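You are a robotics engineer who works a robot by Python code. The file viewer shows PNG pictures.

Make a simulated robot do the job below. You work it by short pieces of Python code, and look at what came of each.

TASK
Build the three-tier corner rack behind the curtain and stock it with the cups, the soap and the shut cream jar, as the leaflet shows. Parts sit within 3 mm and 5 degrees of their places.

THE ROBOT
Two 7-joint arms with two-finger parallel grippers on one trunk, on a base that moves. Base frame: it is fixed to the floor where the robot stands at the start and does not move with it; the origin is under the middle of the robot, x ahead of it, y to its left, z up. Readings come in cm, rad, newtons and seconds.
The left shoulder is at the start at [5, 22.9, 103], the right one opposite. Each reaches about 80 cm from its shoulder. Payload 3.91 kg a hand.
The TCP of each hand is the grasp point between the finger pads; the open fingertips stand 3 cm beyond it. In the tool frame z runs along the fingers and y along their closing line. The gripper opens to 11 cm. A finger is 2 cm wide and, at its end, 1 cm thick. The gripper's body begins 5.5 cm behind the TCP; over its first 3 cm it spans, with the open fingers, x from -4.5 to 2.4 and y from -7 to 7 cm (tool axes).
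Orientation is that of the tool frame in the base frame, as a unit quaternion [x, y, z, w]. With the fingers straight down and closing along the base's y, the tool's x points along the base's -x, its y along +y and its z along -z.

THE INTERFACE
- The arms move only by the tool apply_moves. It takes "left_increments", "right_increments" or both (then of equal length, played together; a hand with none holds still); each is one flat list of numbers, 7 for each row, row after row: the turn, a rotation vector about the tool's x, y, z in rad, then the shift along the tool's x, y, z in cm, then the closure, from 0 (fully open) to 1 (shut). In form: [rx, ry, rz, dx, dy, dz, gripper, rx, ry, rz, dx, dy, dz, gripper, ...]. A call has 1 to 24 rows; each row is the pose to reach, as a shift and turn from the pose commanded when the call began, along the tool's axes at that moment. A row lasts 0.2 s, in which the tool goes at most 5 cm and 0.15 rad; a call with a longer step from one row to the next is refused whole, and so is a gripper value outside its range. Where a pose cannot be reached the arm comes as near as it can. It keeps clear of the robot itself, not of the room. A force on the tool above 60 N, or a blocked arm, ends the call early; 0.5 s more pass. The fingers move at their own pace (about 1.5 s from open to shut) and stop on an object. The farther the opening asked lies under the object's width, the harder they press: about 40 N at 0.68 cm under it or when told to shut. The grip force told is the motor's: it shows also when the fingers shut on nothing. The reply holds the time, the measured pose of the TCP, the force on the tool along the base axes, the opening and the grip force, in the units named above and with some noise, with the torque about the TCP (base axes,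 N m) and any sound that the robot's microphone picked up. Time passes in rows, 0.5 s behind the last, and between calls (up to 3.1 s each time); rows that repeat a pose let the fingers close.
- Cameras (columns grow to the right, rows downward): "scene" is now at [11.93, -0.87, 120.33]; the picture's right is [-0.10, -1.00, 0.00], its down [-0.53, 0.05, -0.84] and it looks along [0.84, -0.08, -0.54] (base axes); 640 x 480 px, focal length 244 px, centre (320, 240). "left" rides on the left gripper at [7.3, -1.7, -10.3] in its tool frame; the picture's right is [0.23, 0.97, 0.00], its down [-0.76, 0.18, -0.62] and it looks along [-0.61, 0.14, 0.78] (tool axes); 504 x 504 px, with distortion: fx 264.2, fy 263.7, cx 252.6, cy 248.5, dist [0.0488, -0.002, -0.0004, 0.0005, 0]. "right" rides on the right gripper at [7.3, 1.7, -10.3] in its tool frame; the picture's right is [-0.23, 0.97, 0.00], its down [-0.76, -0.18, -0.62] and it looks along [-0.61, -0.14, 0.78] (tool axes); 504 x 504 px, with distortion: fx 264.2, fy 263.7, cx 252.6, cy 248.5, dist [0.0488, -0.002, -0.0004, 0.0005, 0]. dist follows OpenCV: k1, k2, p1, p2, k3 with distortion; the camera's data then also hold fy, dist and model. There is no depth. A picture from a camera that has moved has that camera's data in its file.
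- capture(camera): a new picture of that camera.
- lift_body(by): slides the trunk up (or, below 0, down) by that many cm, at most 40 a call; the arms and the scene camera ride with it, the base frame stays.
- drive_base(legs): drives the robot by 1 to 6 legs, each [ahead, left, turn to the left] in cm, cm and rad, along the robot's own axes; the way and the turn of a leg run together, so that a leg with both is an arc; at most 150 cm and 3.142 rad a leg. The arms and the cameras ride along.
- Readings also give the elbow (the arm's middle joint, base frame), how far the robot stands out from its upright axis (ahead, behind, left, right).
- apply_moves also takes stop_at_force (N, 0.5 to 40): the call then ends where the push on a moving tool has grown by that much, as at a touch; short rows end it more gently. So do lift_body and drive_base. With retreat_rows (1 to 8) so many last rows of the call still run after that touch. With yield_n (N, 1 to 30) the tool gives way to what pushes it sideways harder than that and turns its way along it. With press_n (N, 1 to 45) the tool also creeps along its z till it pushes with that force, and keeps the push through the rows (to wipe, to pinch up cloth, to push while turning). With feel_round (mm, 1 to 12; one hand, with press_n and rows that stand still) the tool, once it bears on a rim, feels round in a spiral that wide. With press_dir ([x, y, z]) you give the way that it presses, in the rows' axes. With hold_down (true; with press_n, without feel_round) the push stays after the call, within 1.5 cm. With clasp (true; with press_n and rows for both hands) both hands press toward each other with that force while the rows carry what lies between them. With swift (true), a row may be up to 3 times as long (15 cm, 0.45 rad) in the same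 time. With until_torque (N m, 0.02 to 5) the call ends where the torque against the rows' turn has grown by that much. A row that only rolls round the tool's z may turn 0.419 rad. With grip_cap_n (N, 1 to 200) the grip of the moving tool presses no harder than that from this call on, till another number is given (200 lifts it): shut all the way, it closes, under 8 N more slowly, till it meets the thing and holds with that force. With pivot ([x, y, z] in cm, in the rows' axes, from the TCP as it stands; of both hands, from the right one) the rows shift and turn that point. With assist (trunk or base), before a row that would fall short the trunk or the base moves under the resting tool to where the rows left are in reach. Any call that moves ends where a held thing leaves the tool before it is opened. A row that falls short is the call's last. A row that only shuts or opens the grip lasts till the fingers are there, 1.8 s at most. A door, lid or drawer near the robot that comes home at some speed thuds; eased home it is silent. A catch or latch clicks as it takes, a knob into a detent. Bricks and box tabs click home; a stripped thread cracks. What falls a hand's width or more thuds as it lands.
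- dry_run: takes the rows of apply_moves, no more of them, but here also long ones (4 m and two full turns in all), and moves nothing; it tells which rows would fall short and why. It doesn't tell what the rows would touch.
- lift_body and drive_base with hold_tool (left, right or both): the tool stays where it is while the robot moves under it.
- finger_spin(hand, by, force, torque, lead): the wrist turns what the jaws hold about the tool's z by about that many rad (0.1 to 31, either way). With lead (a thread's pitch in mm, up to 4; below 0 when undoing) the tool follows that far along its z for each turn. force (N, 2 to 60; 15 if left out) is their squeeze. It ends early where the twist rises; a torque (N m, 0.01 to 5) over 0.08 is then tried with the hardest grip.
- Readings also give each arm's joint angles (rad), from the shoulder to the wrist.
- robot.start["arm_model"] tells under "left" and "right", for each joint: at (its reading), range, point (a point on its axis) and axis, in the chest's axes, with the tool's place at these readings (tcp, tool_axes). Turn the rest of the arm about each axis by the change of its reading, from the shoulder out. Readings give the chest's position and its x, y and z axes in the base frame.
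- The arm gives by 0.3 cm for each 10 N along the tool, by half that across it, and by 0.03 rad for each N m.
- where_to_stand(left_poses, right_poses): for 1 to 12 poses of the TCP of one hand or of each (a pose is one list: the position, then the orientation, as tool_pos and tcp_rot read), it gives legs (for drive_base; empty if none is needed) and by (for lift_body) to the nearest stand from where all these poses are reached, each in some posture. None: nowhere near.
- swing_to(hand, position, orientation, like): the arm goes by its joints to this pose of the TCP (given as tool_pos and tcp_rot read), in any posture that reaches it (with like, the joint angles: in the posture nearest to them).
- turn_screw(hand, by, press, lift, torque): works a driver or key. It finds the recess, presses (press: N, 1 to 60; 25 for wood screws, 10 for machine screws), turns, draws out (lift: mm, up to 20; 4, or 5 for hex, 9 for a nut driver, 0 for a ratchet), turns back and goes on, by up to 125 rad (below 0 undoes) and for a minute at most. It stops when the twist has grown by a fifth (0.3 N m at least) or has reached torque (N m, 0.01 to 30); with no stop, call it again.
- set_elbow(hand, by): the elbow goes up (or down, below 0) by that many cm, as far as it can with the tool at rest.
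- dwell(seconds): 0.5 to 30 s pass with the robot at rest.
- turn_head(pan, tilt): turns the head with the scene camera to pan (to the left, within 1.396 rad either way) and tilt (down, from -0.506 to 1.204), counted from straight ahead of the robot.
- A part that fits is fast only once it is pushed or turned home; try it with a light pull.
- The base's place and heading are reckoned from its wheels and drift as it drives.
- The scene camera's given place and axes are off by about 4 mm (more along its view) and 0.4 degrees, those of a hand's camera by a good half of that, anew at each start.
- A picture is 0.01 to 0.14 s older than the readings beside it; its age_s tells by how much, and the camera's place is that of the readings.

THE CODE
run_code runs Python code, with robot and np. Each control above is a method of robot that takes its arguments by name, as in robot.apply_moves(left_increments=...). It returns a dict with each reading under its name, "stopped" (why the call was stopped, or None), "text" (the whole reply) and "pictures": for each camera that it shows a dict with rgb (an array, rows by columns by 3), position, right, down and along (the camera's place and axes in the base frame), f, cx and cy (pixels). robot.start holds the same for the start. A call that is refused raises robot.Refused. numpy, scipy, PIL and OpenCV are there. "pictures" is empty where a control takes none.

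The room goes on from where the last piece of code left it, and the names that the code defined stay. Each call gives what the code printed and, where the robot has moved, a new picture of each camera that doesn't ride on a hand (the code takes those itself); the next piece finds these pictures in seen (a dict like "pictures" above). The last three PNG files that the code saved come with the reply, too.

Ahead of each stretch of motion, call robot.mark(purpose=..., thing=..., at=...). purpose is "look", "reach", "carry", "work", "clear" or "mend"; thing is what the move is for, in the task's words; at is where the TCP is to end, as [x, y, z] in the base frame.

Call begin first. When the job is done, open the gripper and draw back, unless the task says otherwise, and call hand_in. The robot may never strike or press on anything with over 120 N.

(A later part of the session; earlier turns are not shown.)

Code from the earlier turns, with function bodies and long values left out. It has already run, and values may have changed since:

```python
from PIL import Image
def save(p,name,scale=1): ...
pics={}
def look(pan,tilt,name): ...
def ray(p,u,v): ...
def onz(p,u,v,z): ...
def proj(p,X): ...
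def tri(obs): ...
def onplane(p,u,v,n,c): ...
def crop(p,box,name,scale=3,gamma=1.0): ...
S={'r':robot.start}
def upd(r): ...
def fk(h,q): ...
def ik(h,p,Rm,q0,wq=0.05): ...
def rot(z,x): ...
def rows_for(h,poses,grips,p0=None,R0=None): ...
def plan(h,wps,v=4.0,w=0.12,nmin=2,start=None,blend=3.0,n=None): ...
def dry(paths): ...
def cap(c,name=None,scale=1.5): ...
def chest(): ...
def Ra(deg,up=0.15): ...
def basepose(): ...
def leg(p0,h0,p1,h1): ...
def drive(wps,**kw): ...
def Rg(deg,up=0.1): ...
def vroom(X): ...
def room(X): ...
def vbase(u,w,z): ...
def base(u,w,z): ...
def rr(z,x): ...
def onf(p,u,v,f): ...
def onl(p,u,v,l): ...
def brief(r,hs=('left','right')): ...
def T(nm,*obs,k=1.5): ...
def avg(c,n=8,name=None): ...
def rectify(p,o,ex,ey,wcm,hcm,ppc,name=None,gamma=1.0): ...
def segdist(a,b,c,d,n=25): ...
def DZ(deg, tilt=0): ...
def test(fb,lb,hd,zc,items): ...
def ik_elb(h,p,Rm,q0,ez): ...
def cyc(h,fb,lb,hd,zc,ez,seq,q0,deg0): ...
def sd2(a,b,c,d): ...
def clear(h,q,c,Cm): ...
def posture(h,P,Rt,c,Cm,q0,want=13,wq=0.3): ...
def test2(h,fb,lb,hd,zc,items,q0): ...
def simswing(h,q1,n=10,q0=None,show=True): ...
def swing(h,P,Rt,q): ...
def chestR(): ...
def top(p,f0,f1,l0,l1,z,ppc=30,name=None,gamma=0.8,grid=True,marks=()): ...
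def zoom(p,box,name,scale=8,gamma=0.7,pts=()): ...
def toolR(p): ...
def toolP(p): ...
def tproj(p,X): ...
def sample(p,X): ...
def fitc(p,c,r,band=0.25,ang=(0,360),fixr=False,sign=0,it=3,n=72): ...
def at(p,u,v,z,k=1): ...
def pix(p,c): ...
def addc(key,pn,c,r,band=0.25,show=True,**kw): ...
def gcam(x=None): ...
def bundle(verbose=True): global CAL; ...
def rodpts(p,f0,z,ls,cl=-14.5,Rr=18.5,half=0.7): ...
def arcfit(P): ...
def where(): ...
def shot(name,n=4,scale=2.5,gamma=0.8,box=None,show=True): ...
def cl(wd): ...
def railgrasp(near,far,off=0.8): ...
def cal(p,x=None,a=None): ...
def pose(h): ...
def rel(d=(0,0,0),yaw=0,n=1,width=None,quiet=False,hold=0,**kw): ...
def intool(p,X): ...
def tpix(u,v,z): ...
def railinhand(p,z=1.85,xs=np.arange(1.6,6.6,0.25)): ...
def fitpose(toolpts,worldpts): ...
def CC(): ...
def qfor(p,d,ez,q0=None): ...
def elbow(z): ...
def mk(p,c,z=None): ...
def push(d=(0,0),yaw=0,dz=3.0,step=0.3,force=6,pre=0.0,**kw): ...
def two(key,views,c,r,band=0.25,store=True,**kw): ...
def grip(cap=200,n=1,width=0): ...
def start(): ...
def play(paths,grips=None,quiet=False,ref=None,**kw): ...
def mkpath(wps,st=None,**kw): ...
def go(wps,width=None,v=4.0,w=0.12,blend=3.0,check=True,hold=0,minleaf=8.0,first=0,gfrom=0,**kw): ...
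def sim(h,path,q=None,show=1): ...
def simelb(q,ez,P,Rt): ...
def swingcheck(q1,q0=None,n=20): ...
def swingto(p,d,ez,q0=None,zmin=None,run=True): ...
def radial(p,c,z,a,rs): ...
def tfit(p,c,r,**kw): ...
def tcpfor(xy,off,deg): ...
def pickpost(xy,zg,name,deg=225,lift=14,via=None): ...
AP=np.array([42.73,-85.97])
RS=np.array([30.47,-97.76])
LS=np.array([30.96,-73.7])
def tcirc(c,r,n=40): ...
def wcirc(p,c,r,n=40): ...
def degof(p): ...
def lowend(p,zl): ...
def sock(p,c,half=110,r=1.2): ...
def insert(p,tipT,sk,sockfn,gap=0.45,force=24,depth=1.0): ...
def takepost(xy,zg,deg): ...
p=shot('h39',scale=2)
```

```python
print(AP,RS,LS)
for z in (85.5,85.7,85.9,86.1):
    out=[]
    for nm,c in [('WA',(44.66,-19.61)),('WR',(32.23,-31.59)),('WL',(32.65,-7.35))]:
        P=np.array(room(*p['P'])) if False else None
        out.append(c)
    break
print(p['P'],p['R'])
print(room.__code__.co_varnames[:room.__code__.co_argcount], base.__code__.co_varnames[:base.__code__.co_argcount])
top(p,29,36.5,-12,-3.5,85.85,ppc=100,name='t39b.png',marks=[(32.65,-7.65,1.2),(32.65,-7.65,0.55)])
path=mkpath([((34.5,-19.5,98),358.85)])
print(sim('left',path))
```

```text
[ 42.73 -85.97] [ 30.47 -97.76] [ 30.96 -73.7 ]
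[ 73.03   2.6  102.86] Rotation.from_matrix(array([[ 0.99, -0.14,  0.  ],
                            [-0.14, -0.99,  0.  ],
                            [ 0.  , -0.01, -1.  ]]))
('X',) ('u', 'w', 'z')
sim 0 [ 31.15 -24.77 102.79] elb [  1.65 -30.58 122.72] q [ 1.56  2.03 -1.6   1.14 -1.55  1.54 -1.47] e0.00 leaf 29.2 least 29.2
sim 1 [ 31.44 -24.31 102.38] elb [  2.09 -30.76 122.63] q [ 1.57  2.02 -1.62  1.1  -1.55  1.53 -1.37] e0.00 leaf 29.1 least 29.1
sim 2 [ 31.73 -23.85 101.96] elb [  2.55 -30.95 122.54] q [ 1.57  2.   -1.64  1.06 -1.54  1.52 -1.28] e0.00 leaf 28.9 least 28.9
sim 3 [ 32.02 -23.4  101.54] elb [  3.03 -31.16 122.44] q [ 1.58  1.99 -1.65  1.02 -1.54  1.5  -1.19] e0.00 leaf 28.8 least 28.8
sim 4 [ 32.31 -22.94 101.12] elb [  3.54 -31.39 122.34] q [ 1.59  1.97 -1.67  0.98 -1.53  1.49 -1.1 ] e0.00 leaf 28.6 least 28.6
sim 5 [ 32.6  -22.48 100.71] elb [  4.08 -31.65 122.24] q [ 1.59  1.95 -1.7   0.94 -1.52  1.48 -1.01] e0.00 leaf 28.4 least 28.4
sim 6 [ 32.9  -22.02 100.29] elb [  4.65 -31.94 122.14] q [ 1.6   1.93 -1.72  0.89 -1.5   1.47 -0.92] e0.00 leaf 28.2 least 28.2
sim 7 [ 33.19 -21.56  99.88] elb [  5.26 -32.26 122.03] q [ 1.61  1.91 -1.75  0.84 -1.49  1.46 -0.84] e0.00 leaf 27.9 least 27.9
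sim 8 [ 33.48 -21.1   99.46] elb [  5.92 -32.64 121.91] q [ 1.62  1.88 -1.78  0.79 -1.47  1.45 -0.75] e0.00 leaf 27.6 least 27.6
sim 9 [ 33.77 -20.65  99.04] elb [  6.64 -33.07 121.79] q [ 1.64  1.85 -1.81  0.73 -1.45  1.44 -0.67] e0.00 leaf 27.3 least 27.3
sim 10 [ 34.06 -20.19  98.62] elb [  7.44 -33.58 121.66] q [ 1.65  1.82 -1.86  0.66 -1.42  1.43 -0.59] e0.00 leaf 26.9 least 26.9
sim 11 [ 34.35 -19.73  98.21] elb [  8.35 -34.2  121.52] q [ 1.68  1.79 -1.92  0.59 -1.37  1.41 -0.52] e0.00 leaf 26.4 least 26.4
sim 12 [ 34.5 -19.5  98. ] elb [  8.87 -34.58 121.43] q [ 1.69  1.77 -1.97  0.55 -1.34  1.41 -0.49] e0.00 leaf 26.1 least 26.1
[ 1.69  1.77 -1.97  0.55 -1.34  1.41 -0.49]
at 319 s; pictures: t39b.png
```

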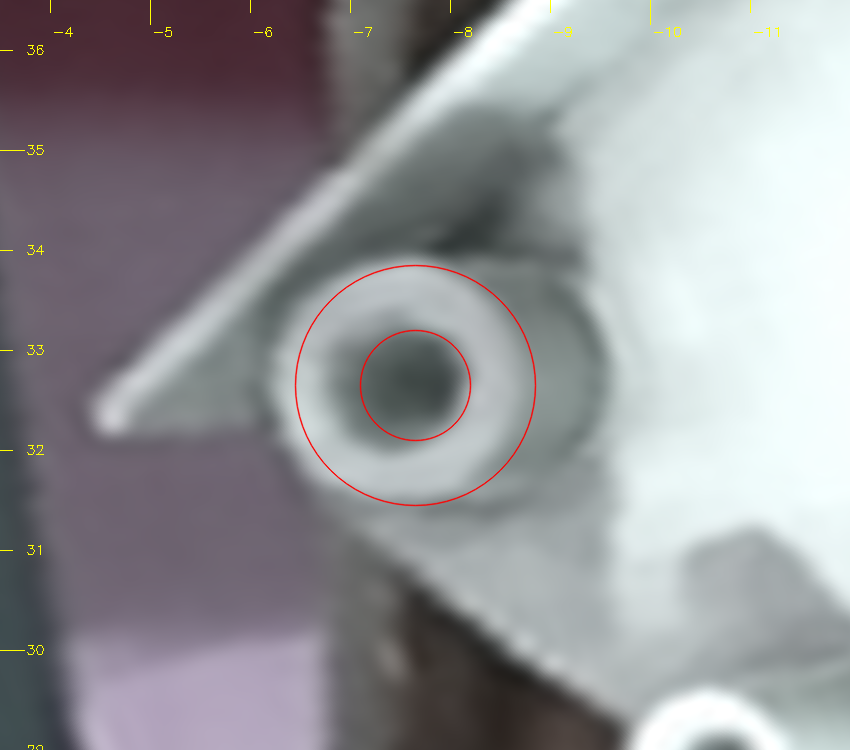

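```python
c39=p
robot.mark(purpose='reach',thing='white shelf',at=list(base(34.5,-19.5,87.9)))
go([((34.5,-19.5,97.5),358.85)],w=0.14)
where()
p=shot('h40',scale=2,box=(0,0,504,400)); c40=p
top(p,24,50,-37,-3,85.4,ppc=30,name='t40.png')
```

```text
sim 10 [ 34.5 -19.5  97.5] elb [  8.99 -34.68 121.31] q [ 1.71  1.76 -2.01  0.54 -1.32  1.39 -0.49] e0.00 leaf 26.0 least 26.0
t=321.9 stopped=None
 left: room [ 34.52 -19.46  97.55] F [ 0.16  0.16 -0.6 ] w 11.0 gf 0.0 elbow [  8.82 -34.66 121.32] q [ 1.7   1.77 -2.01  0.55 -1.3   1.38 -0.49]
TCP [ 34.5  -19.48  97.43] deg 358.98 tilt mrad [ 6.29 -2.85]
TCP [ 34.5  -19.48  97.43] deg 358.98 tilt mrad [ 6.29 -2.85]
at 322 s; pictures: scene, h40.png, t40.png
```

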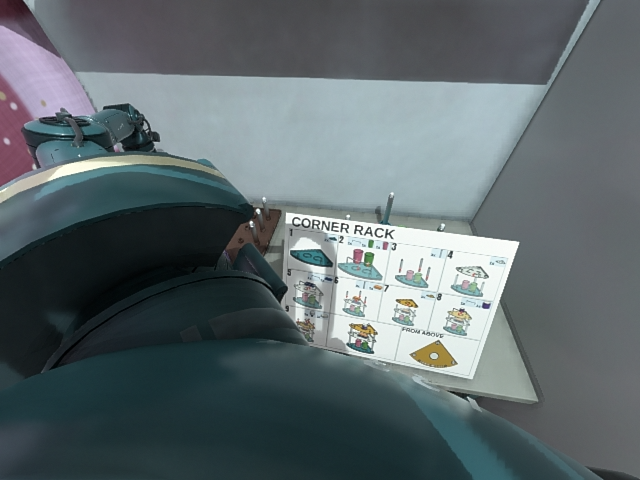

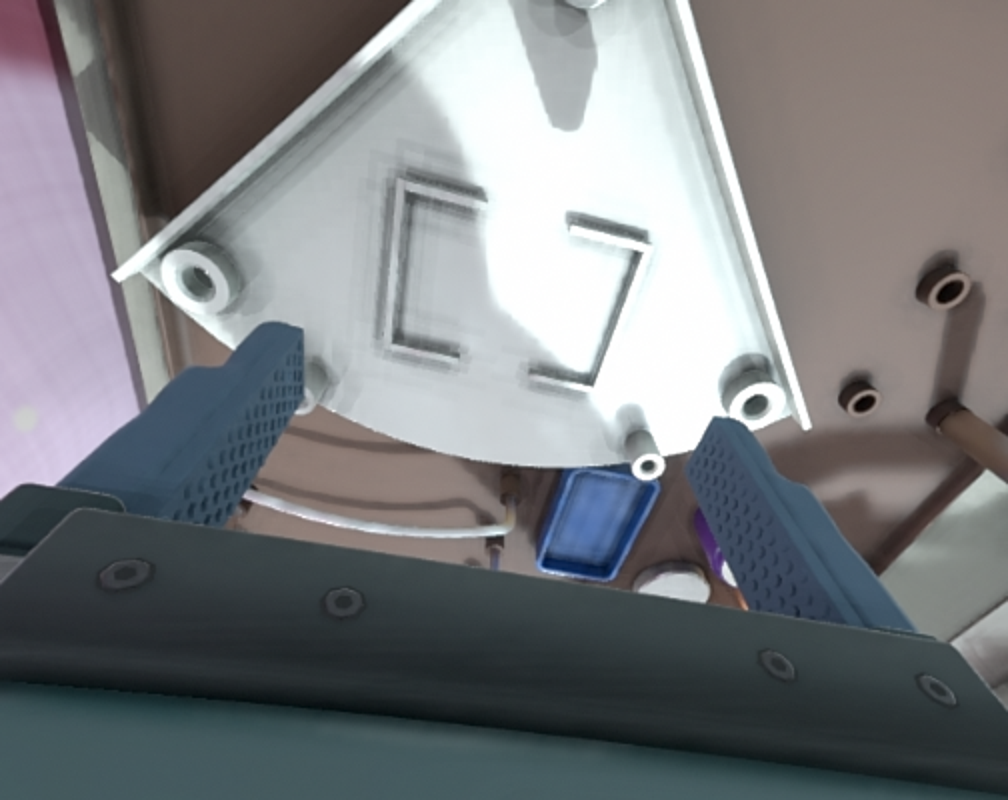

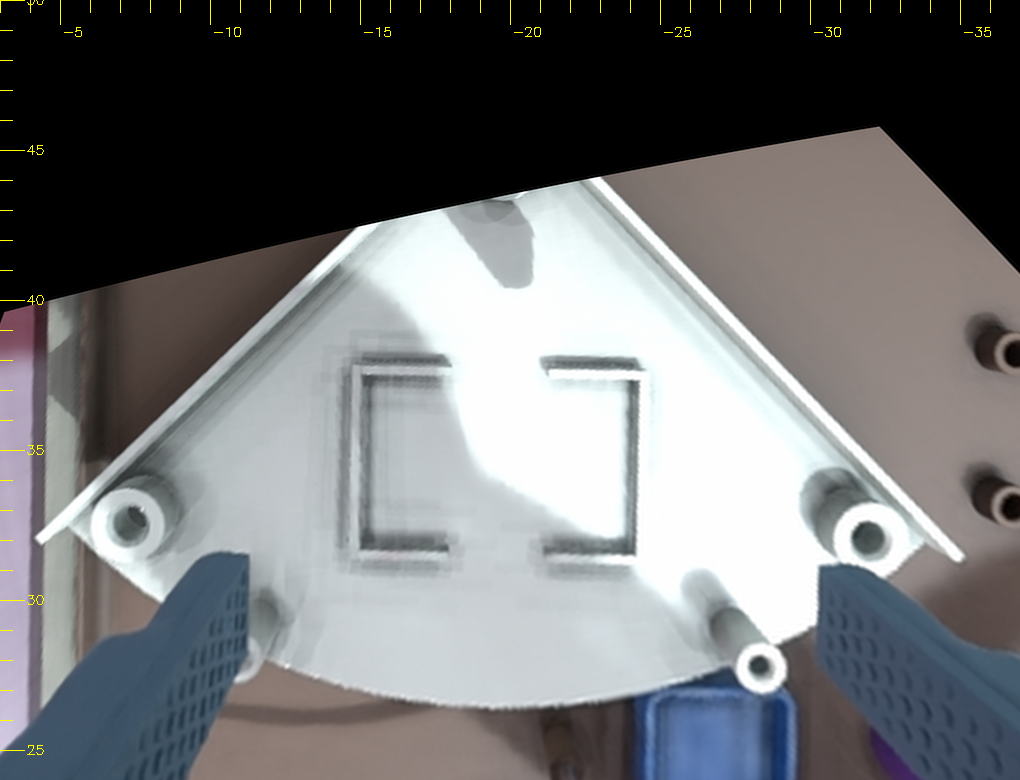

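```python
for nm,c,r in [('WR',(32.25,-31.6,85.8),1.2),('WR',(32.25,-31.6,85.8),0.58),('WL',(32.7,-7.5,85.8),0.58),('WL',(32.7,-7.5,85.8),1.2)]:
    try: print(nm,two(nm,[c39,c40],c,r,band=0.25,store=False))
    except Exception as e: print(nm,e)
for z in (85.0,85.3):
    a=top(c39,29,40,-27,-12,z,ppc=60,name=None)
    b=top(c40,29,40,-27,-12,z,ppc=60,name=None)
    print(type(a))
    Image.fromarray(np.hstack([a,b])).save(f'rib{int(z*10)}.png')
```

```text
WR unhashable type: 'dict'
WR unhashable type: 'dict'
WL unhashable type: 'dict'
WL unhashable type: 'dict'
<class 'numpy.ndarray'>
<class 'numpy.ndarray'>
at 322 s; pictures: rib850.png, rib853.png
```

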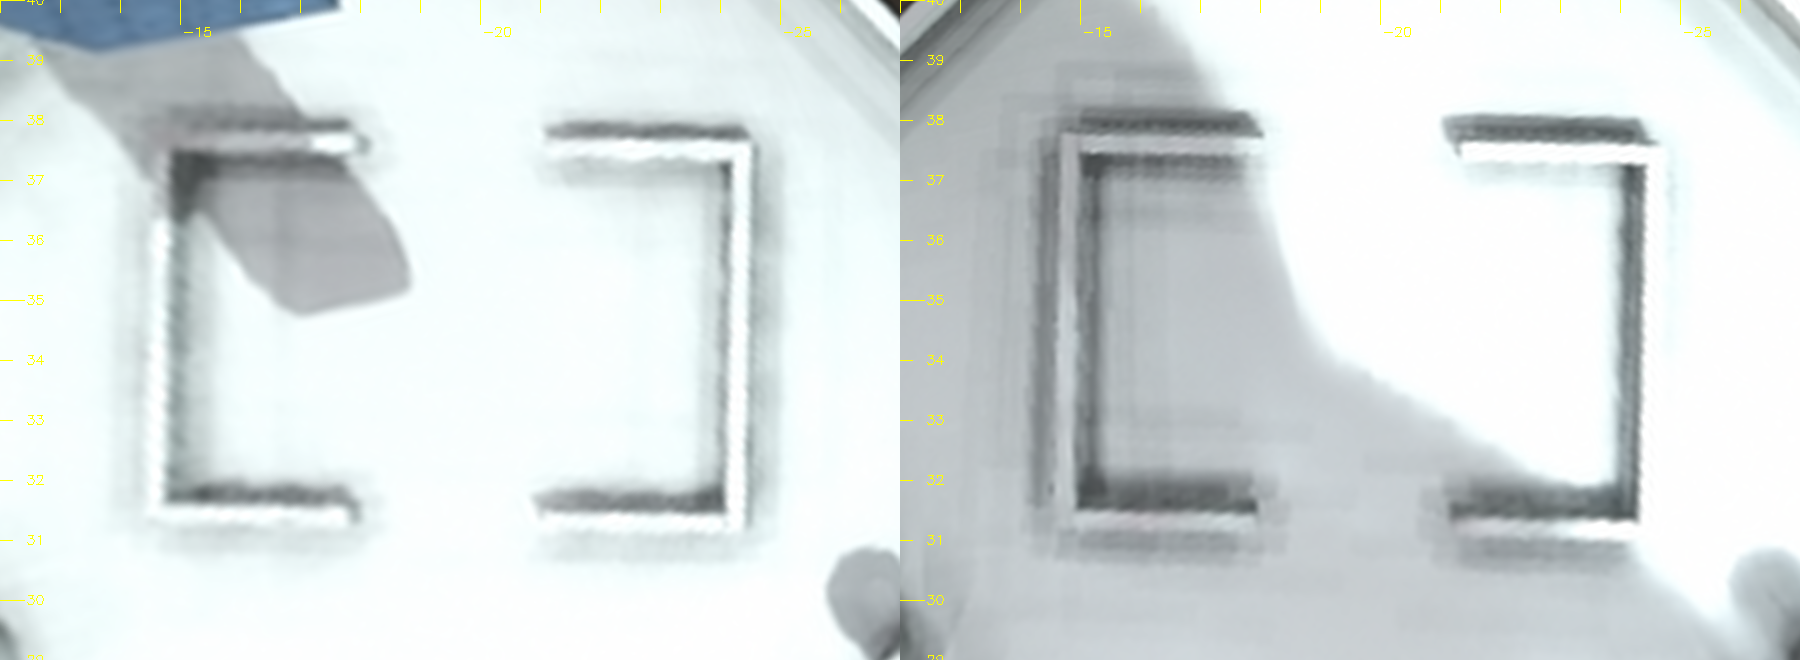

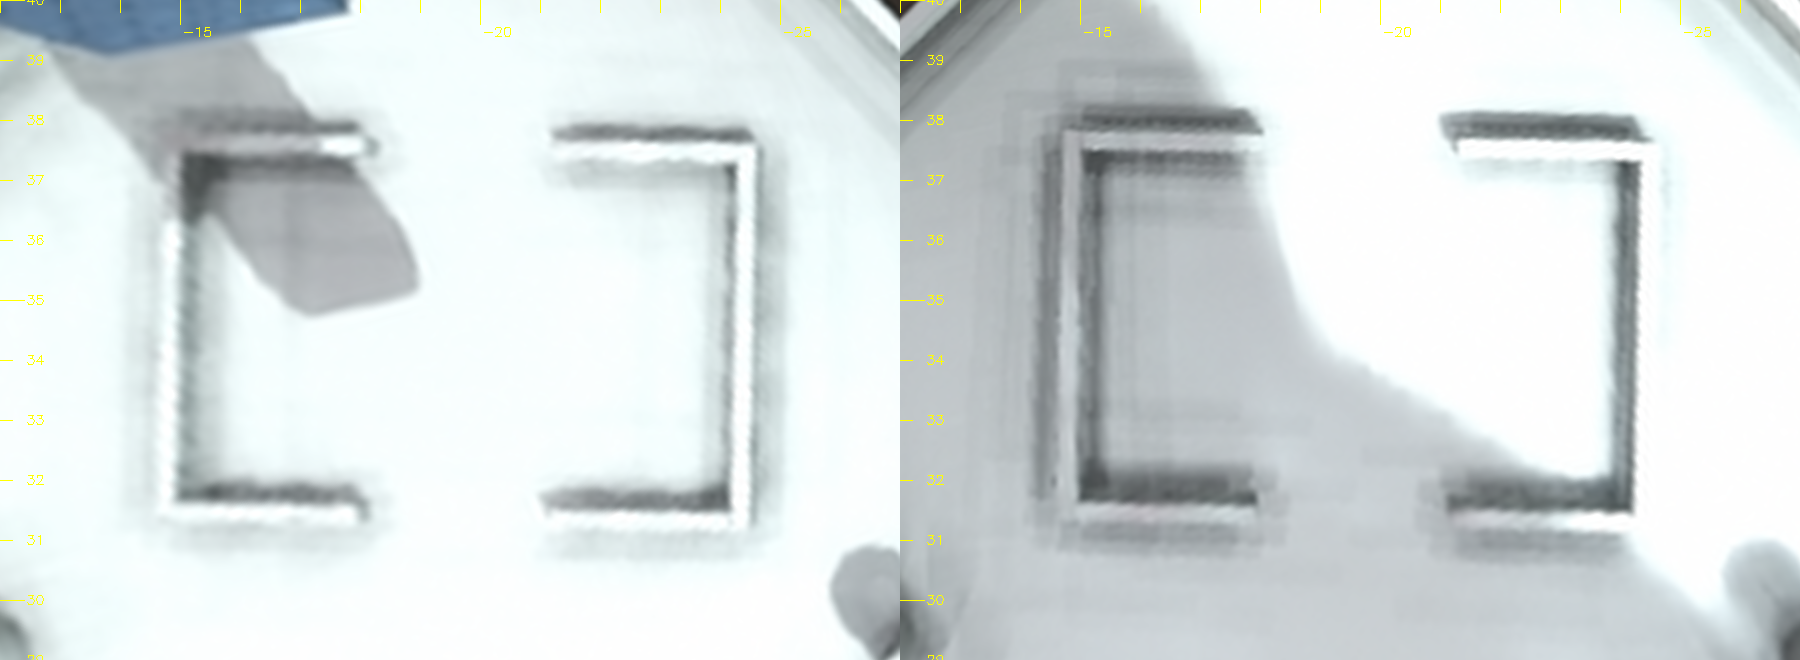

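```python
for nm,c,r in [('WR',(32.25,-31.6,85.8),1.2),('WR',(32.25,-31.6,85.8),0.58),('WL',(32.7,-7.5,85.8),0.58),('WL',(32.7,-7.5,85.8),1.2)]:
    try: print(nm,two(nm,['h39','h40'],c,r,band=0.25,store=False))
    except Exception as e: print(nm,e)
r=robot.capture(camera='right')
Image.fromarray(r['pictures']['right']['rgb']).save('r1.png')
print(room(np.array(r['right_tool_pos'])))
```

```text
WR [ 32.28 -31.59  86.08] [(1.2, 0.005), (1.23, 0.006)] [0.01, 0.01]
WR (array([ 32.28, -31.59,  86.08]), np.float64(1.2149999999999999))
WR [ 32.2  -31.68  85.75] [(0.63, 0.018), (0.55, 0.005)] [0.03, 0.03]
WR (array([ 32.2 , -31.68,  85.75]), np.float64(0.5900000000000001))
WL [32.67 -7.56 85.99] [(0.68, 0.013), (0.66, 0.016)] [0.0, 0.0]
WL (array([32.67, -7.56, 85.99]), np.float64(0.67))
WL [32.69 -7.46 85.85] [(1.21, 0.014), (1.21, 0.007)] [0.01, 0.01]
WL (array([32.69, -7.46, 85.85]), np.float64(1.21))
Traceback (most recent call last):
  File "code129", line 6, in <module>
    print(room(np.array(r['right_tool_pos'])))
                        ~^^^^^^^^^^^^^^^^^^
KeyError: 'right_tool_pos'
at 322 s; pictures: r1.png
```

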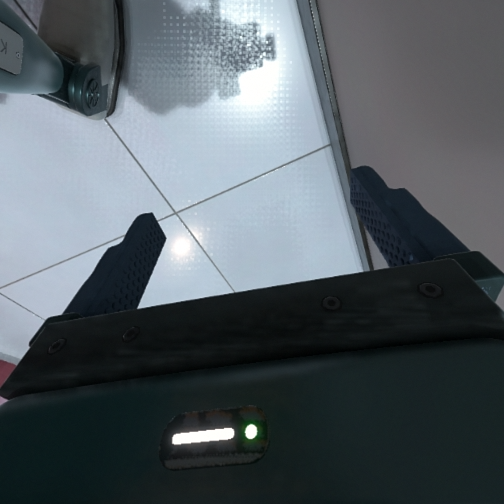

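```python
r=robot.lift_body(by=-7.5); upd(r); brief(r)
print([l for l in r['text'].split('\n') if 'chest' in l or 'trunk' in l])
where()
p=shot('h41',scale=2,box=(0,0,504,330)); c41=p
top(p,28,41,-34,-5,85.35,ppc=40,name='t41.png')
print(S['cmd'][0])
```

```text
t=323.3 stopped=None
 left: room [ 34.36 -19.54  89.87] F [-0.67 -0.21 -0.9 ] w 11.0 gf 0.1 elbow [  8.86 -34.27 113.78] q [ 1.76  1.78 -2.02  0.55 -1.37  1.4  -0.48]
 right: room [ -52.93 -101.82   38.64] F [-0.1  -0.35 -0.4 ] w 10.99 gf 0.0 elbow [-54.52 -96.64  87.23] q [-0.28  0.43 -0.64  0.61 -2.37  0.18 -0.57]
['trunk travel left (down, up): [-37.3, 13.0]', 'chest position: [100.07, -69.07, 115.21]', 'chest axes: [[0.8808, 0.4735, -0.0001], [-0.4735, 0.8808, 0.0001], [0.0001, 0.0, 1.0]]']
TCP [ 34.37 -19.51  89.87] deg 358.85 tilt mrad [ 5.25 -3.48]
[68.74  7.58 97.5 ]
at 323 s; pictures: scene, h41.png, t41.png
```

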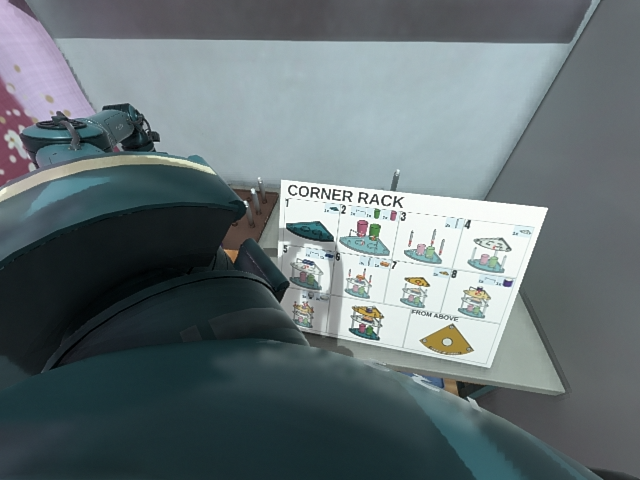

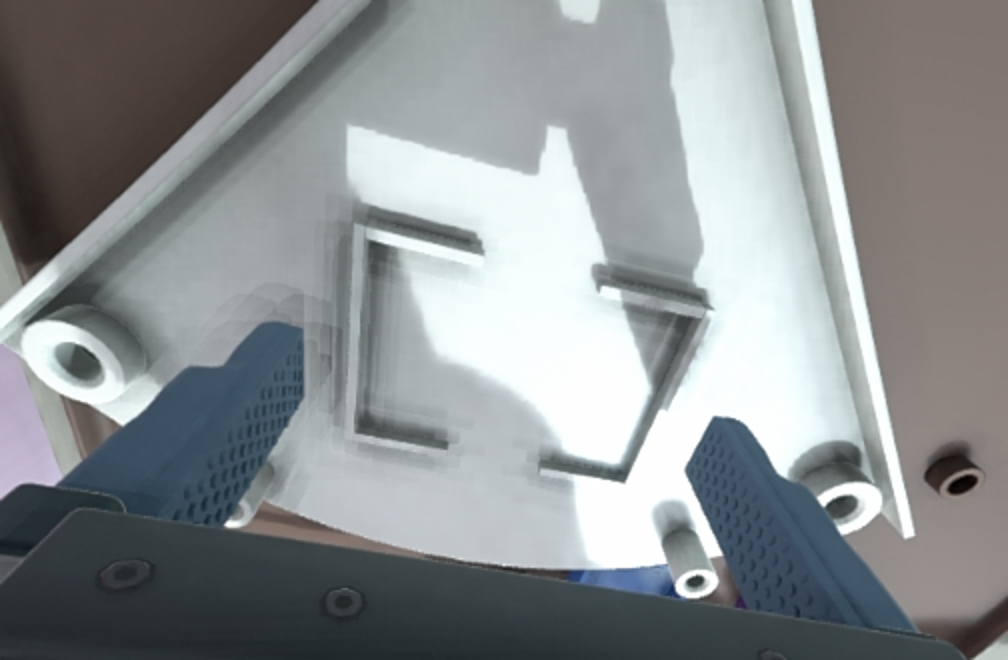

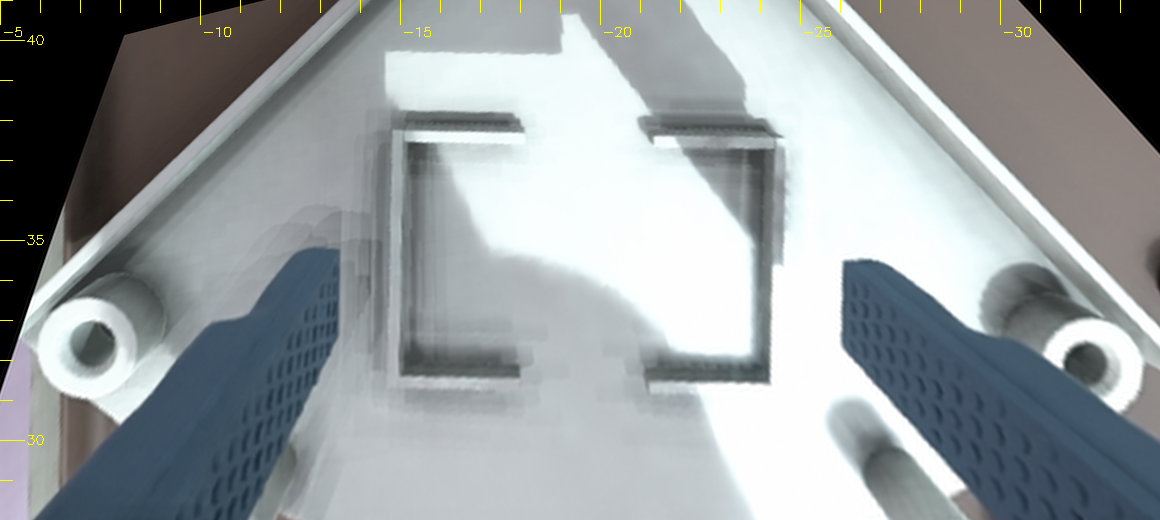

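```python
import dis
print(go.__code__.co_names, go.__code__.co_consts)
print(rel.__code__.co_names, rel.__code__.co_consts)
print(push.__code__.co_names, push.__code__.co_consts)
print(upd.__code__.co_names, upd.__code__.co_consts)
S['cmd'][0][2]-=7.5
push((0.13,-0.12),0,dz=2.4,step=0.25,force=3,pre=0.9)
where()
p=shot('h42',scale=2,box=(0,0,504,330)); c42=p
```

```text
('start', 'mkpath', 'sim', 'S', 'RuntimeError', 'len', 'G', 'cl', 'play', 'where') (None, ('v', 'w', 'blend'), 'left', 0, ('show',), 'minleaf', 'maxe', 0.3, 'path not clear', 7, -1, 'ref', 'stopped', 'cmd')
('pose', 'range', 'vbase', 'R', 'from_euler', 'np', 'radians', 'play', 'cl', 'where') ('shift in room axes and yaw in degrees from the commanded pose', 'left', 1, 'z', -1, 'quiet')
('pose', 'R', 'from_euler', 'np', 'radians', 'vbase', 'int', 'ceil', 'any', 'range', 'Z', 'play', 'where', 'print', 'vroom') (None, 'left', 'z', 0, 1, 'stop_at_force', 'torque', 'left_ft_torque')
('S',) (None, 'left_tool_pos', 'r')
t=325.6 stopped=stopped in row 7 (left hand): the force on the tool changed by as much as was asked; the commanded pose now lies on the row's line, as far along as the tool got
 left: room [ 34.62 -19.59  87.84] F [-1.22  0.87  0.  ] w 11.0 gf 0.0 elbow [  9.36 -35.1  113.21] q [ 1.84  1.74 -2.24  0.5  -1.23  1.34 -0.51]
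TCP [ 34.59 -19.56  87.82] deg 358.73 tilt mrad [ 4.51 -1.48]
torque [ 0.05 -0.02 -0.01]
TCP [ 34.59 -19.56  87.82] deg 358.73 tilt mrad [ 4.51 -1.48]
at 326 s; pictures: scene, h42.png
```

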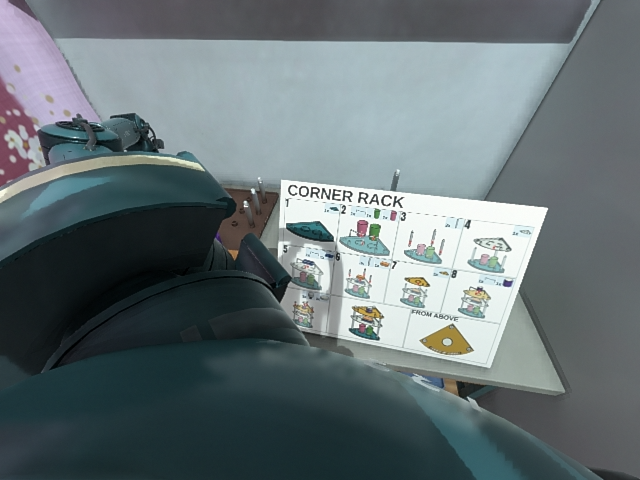

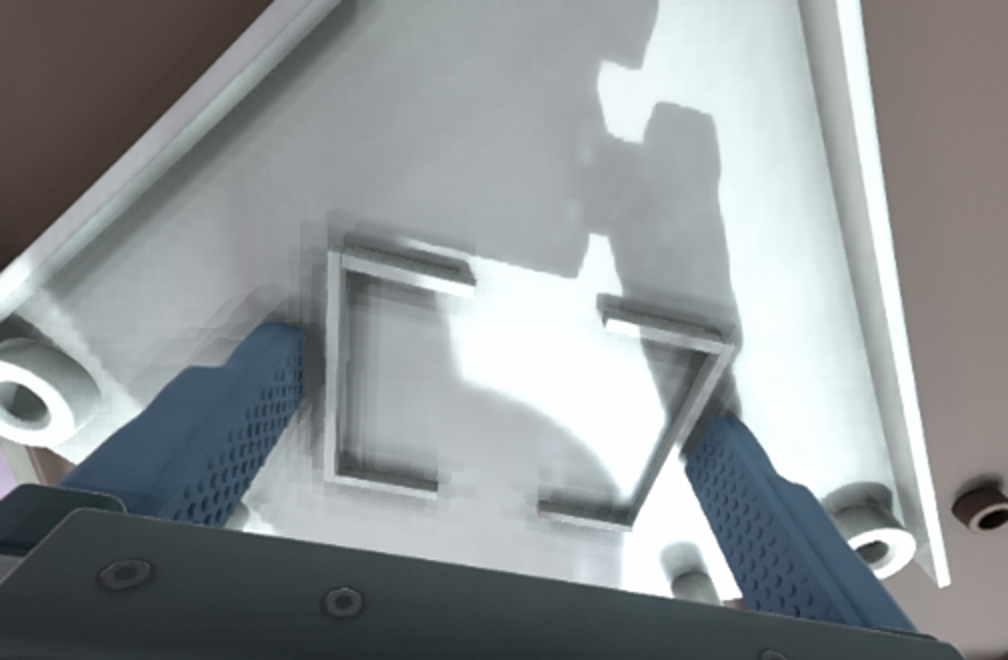

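```python
grip(40)
where()
p=shot('h43',scale=2,box=(0,0,504,330)); c43=p
top(p,28,41,-34,-5,85.9,ppc=40,name='t43.png')
for nm,c,r,ang in [('WR',(32.27,-31.6,85.9),1.2,(0,360)),('WR',(32.27,-31.6,85.9),0.58,(0,360)),('WL',(32.7,-7.5,85.9),0.6,(0,360)),('WL',(32.7,-7.5,85.9),1.2,(0,360))]:
    for q_ in (c41,c42,c43):
        try: print(nm,r,fitc(q_,c,r,band=0.2,ang=ang))
        except Exception as e: print(nm,e)
```

```text
t=326.6 stopped=None
 left: room [ 34.55 -19.57  87.74] F [0.54 0.28 1.3 ] w 9.78 gf 40.6 elbow [  9.96 -35.4  113.12] q [ 1.84  1.74 -2.24  0.5  -1.23  1.34 -0.52]
TCP [ 34.54 -19.54  87.78] deg 358.78 tilt mrad [ 7.29 -0.73]
WR 1.2 (array([ 32.12, -31.73,  85.9 ]), np.float64(1.227083442482764), 0.005364314711761534)
WR 1.2 (array([ 32.09, -31.73,  85.9 ]), np.float64(1.2366896867946244), 0.0050728181876798836)
WR 1.2 (array([ 32.09, -31.64,  85.9 ]), np.float64(1.221374821780822), 0.005458594774961748)
WR 0.58 (array([ 32.26, -31.59,  85.9 ]), np.float64(0.5275673857322413), 0.006981800371995382)
WR 0.58 (array([ 32.27, -31.58,  85.9 ]), np.float64(0.5129160916642292), 0.005328660885665315)
WR 0.58 (array([ 32.22, -31.47,  85.9 ]), np.float64(0.5440564308222551), 0.012315602601843945)
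WL 0.6 (array([32.75, -7.69, 85.9 ]), np.float64(0.5519556412965549), 0.00614649322515143)
WL 0.6 (array([32.65, -7.44, 85.9 ]), np.float64(0.6971590587076683), 0.005678923326533172)
WL 0.6 (array([32.74, -7.55, 85.9 ]), np.float64(0.5508268671026075), 0.006561881992087262)
WL 1.2 (array([32.64, -7.57, 85.9 ]), np.float64(1.2062418249581472), 0.0053827473064464474)
WL 1.2 (array([32.65, -7.42, 85.9 ]), np.float64(1.2126429209289111), 0.005773264323956672)
WL 1.2 (array([32.61, -7.43, 85.9 ]), np.float64(1.2060072144768346), 0.004739882529523265)
at 327 s; pictures: scene, h43.png, t43.png
```

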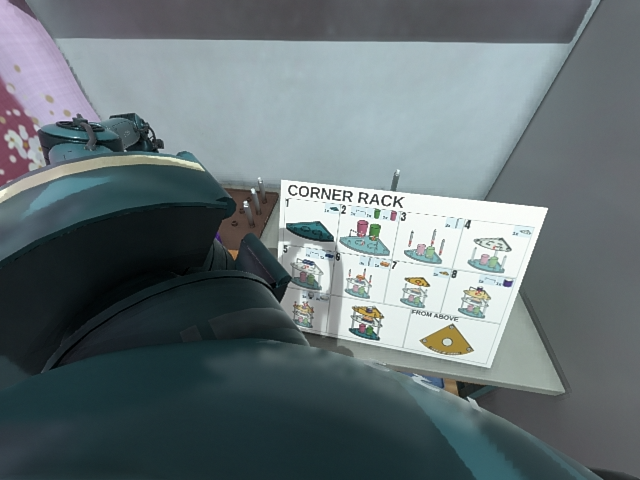

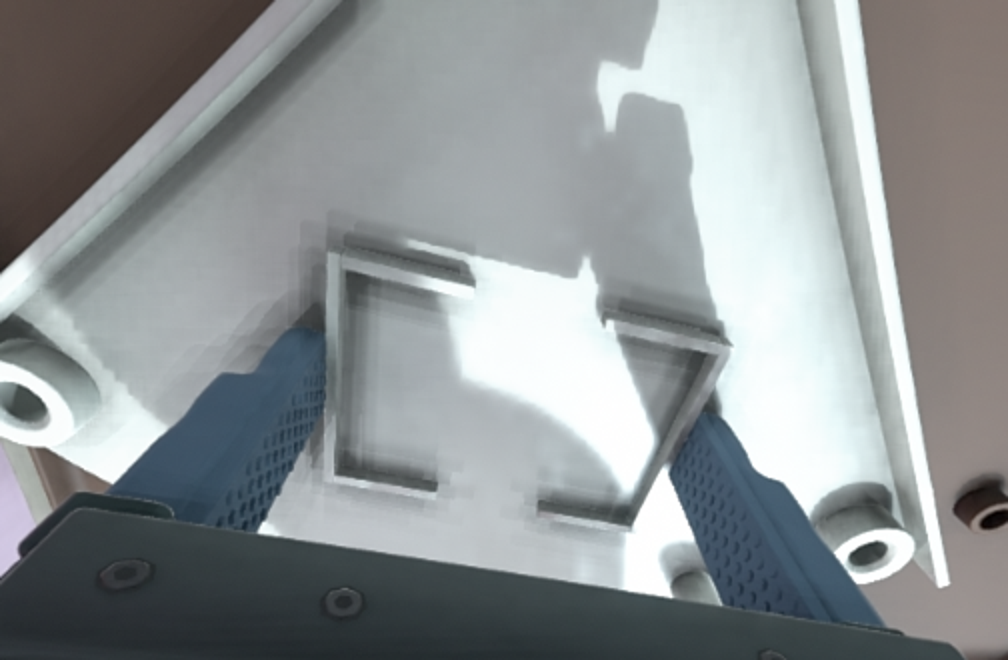

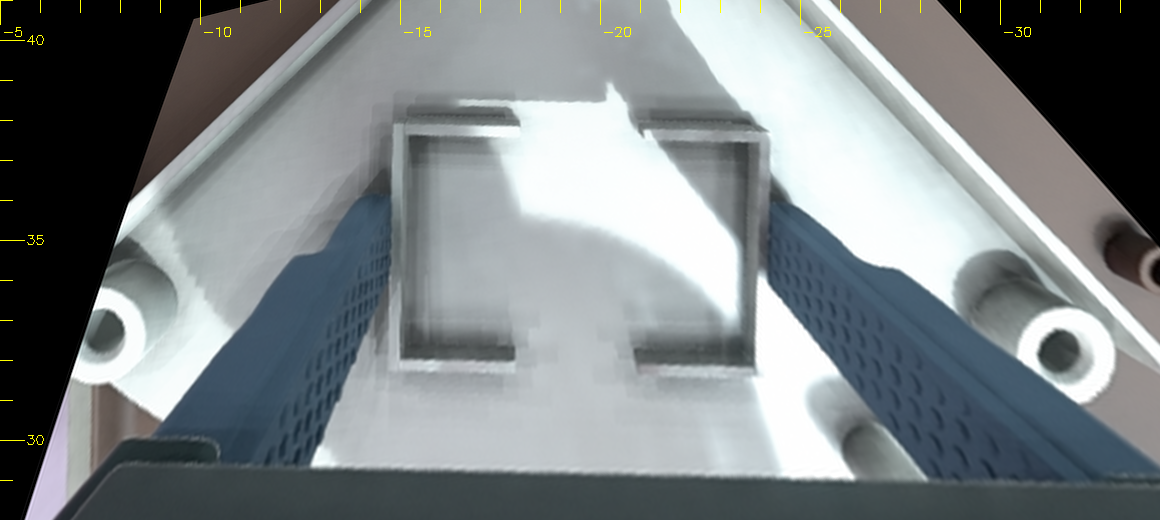

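```python
WRw=fitc(c43,(32.15,-31.55,85.98),1.2,band=0.2)[0]; WLw=fitc(c43,(32.67,-7.5,85.98),1.2,band=0.2)[0]
print(WRw,WLw,np.linalg.norm(WRw-WLw))
WRt=intool(c43,WRw); WLt=intool(c43,WLw); print(WRt,WLt)
robot.mark(purpose='carry',thing='white shelf',at=list(base(32.8,-85.8,98.6)))
r=robot.lift_body(by=7.5); upd(r); brief(r)
print([l for l in r['text'].split('\n') if 'chest pos' in l or 'torque' in l or 'heard' in l])
where()
p=shot('h44',scale=2,box=(0,0,504,330)); c44=p
print(tfit(c44,WRt,1.2,band=0.25),tfit(c44,WLt,1.2,band=0.25))
```

```text
[ 32.15 -31.54  85.98] [32.67 -7.5  85.98] 24.052946611603616
[-2.14 12.05  1.79] [ -2.14 -12.     1.78]
t=328.1 stopped=None
 left: room [ 34.46 -19.51  95.18] F [-0.64 -0.31 -1.9 ] w 9.78 gf 39.7 elbow [  9.4  -35.23 120.44] q [ 1.84  1.75 -2.24  0.51 -1.23  1.33 -0.51]
 right: room [ -52.93 -101.73   46.11] F [-0.78  0.49 -0.2 ] w 10.99 gf 0.0 elbow [-54.21 -96.5   94.66] q [-0.28  0.43 -0.65  0.61 -2.37  0.18 -0.57]
['left_ft_torque: [0.01, 0.01, 0.02]', 'right_ft_torque: [0.03, 0.01, 0.01]', 'chest position: [100.07, -69.02, 122.81]']
TCP [ 34.51 -19.5   95.16] deg 358.88 tilt mrad [ 4.53 -1.87]
(array([-2.14, 12.05,  1.79]), np.float64(1.21672745973681), 0.0011941720741115212) (array([ -2.14, -12.  ,   1.78]), np.float64(1.1978720997396923), 0.004674655497351906)
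at 328 s; pictures: scene, h44.png
```

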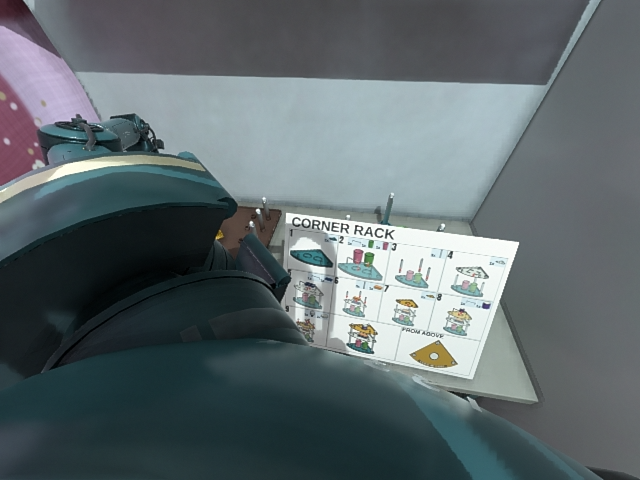

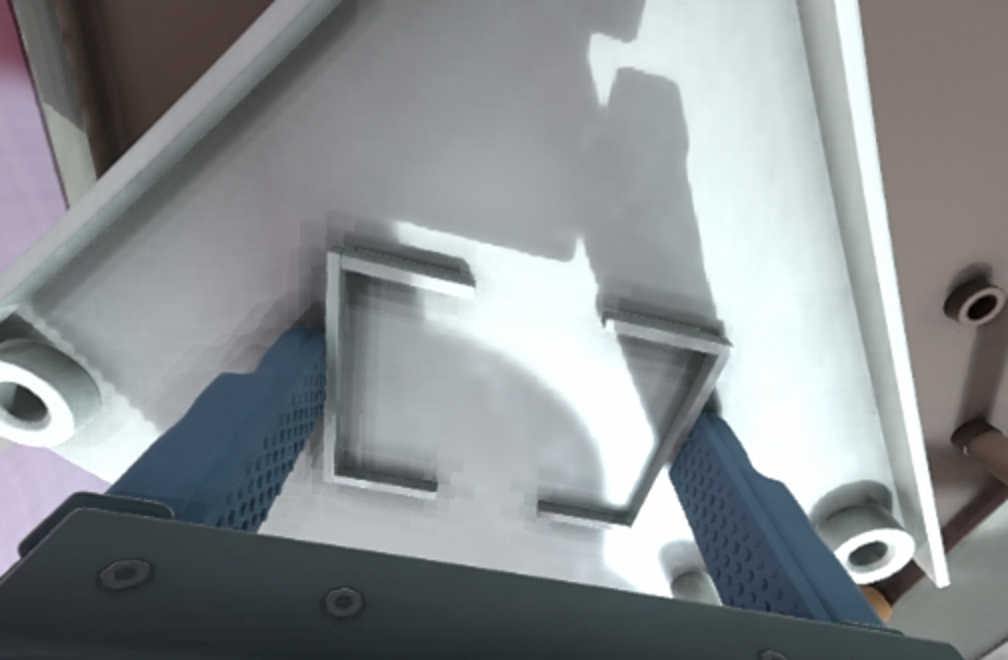

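```python
S['cmd']=None
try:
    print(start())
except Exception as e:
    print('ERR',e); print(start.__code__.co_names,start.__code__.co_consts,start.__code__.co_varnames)
path=mkpath([((33.8,-24,101),358.83),((33,-45,104),358.83),((32.83,-80,104),358.83),((32.83,-85.75,101.5),358.83)],v=3.5)
print(sim('left',path,show=2))
```

```text
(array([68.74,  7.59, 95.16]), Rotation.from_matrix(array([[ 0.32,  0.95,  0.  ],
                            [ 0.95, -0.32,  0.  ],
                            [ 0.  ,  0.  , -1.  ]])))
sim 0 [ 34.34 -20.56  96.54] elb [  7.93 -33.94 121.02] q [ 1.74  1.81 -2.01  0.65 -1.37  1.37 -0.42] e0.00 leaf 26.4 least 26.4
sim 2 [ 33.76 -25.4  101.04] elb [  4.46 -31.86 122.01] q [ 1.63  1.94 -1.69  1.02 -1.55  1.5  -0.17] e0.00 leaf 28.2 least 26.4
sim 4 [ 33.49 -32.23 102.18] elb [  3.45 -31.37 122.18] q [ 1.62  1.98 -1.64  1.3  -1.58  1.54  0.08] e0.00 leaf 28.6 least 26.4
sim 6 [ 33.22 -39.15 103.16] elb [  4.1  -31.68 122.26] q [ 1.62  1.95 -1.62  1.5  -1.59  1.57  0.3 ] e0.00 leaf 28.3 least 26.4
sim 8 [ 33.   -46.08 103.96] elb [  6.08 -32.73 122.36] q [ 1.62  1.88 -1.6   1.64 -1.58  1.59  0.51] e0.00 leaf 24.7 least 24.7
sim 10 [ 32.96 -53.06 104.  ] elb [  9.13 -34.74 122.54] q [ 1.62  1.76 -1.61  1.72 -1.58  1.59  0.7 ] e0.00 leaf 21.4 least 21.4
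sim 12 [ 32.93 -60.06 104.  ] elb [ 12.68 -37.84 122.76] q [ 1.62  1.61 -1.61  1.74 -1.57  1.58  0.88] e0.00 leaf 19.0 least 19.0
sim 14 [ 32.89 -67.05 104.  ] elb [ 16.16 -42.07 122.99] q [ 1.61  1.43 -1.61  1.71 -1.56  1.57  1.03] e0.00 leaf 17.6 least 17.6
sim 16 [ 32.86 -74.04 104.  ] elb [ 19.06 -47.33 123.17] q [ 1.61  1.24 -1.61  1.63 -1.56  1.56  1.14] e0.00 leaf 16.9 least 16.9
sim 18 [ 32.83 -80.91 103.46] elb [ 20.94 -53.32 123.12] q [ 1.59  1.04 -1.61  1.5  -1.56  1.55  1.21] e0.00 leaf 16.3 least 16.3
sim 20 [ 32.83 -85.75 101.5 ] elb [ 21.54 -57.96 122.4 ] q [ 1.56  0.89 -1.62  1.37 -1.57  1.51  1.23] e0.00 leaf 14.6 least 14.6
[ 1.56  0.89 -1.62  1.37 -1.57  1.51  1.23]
at 328 s; pictures: none, as the robot has not moved
```

```python
go([((33.8,-24,101),358.83),((33,-45,104),358.83),((32.83,-80,104),358.83),((32.83,-85.75,101.5),358.83)],v=3.5,hold=1)
p=shot('h45',n=6,scale=2,box=(0,0,504,330)); c45=p
print(tfit(c45,WRt,1.2,band=0.25),tfit(c45,WLt,1.2,band=0.25))
```

```text
sim 20 [ 32.83 -85.75 101.5 ] elb [ 21.54 -57.96 122.4 ] q [ 1.56  0.89 -1.62  1.37 -1.57  1.51  1.23] e0.00 leaf 14.6 least 14.6
t=333.1 stopped=None
 left: room [ 33.1  -85.78 101.32] F [ 0.16  0.16 -1.5 ] w 9.78 gf 40.0 elbow [ 21.56 -58.13 121.99] q [ 1.54  0.88 -1.59  1.35 -1.58  1.52  1.22]
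TCP [ 33.09 -85.74 101.34] deg 358.81 tilt mrad [-3.46  2.98]
(array([-2.14, 12.04,  1.79]), np.float64(1.2219873149935014), 0.0060282091534440835) (array([ -2.12, -11.99,   1.78]), np.float64(1.2121937526002733), 0.007267087872758769)
at 333 s; pictures: scene, h45.png
```

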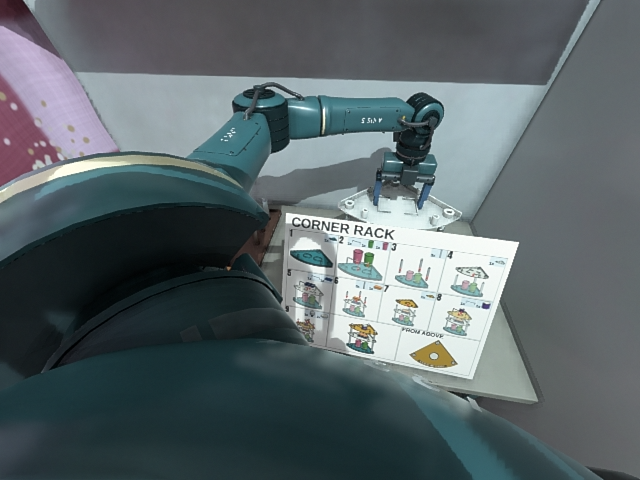

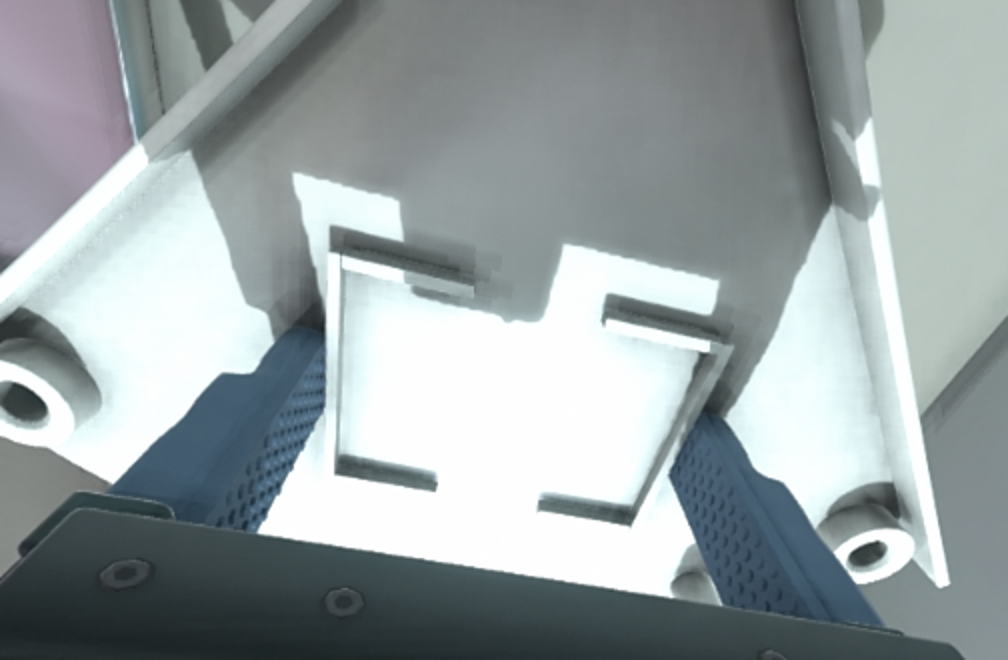

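```python
def shelf_err(p,tp):
    W=np.array([room(p['P']+p['R'].apply(np.array(t))) for t in tp])
    tg=np.array([RS,LS,AP])
    d=tg-W[:,:2]
    c=W[:,:2].mean(0)
    a=W[:,:2]-c; b=tg-tg.mean(0)
    yaw=np.degrees(np.arctan2((a[:,0]*b[:,1]-a[:,1]*b[:,0]).sum(),(a*b).sum()))
    print('bottoms',W.round(2).tolist(),'err',d.round(2).tolist(),'yaw',round(yaw,2))
    return d.mean(0),yaw
tpW=[(-2.12,12.04,4.45),(-2.12,-12.0,4.45),(9.9,0.02,4.45)]
d,yw=shelf_err(c45,tpW)
rel((d[0],d[1],-0.9),yw,n=2,hold=1)
p=shot('h46',n=6,show=False)
d,yw=shelf_err(p,tpW)
```

```text
bottoms [[30.71, -97.72, 96.86], [31.21, -73.69, 96.93], [42.98, -85.95, 96.86]] err [[-0.24, -0.04], [-0.25, -0.01], [-0.25, -0.02]] yaw 0.03
t=333.8 stopped=None
 left: room [ 32.68 -85.75 100.46] F [ 0.77  0.56 -1.4 ] w 9.78 gf 39.8 elbow [ 21.29 -57.97 121.55] q [ 1.52  0.89 -1.6   1.37 -1.59  1.5   1.23]
TCP [ 32.69 -85.75 100.51] deg 358.75 tilt mrad [-1.02  2.16]
bottoms [[30.3, -97.73, 96.04], [30.83, -73.7, 96.09], [42.58, -85.98, 96.05]] err [[0.17, -0.03], [0.13, -0.0], [0.15, 0.01]] yaw 0.09
at 334 s; pictures: scene
```

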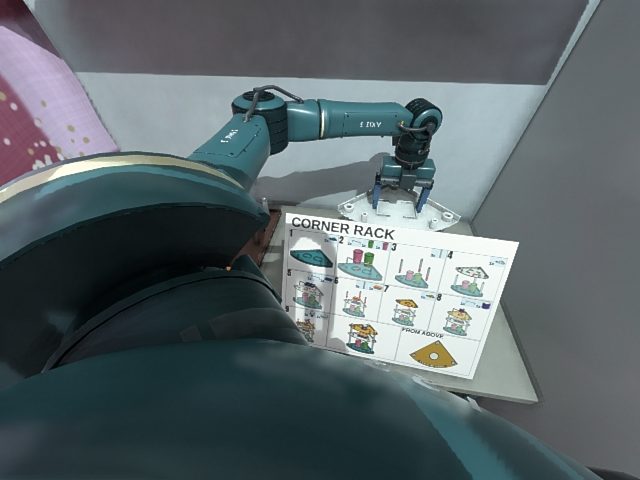

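```python
push((0.11,0.0),0.07,dz=2.2,step=0.2,force=6,pre=0.3)
print([l for l in S['r']['text'].split('\n') if 'heard' in l or 'sound' in l])
p=shot('h47',n=6,scale=2,box=(0,0,504,330))
print(tfit(p,WRt,1.2,band=0.25),tfit(p,WLt,1.2,band=0.25))
d,yw=shelf_err(p,tpW)
```

```text
t=336.4 stopped=stopped in row 11 (left hand): the force on the tool changed by as much as was asked; the commanded pose now lies on the row's line, as far along as the tool got
 left: room [ 32.92 -85.89  98.96] F [0.9  1.13 0.7 ] w 9.78 gf 39.8 elbow [ 21.55 -58.2  121.02] q [ 1.49  0.88 -1.61  1.36 -1.6   1.47  1.23]
TCP [ 32.88 -85.84  98.93] deg 358.96 tilt mrad [4.81 2.31]
torque [ 0.03 -0.27  0.02]
[]
(array([-2.14, 12.04,  1.79]), np.float64(1.2130144460089232), 0.005783019195855374) (array([ -2.12, -11.99,   1.78]), np.float64(1.201147387571242), 0.006562171596842864)
bottoms [[30.57, -97.83, 94.44], [31.0, -73.79, 94.49], [42.8, -86.03, 94.52]] err [[-0.1, 0.07], [-0.04, 0.09], [-0.07, 0.06]] yaw -0.12
at 336 s; pictures: scene, h47.png
```

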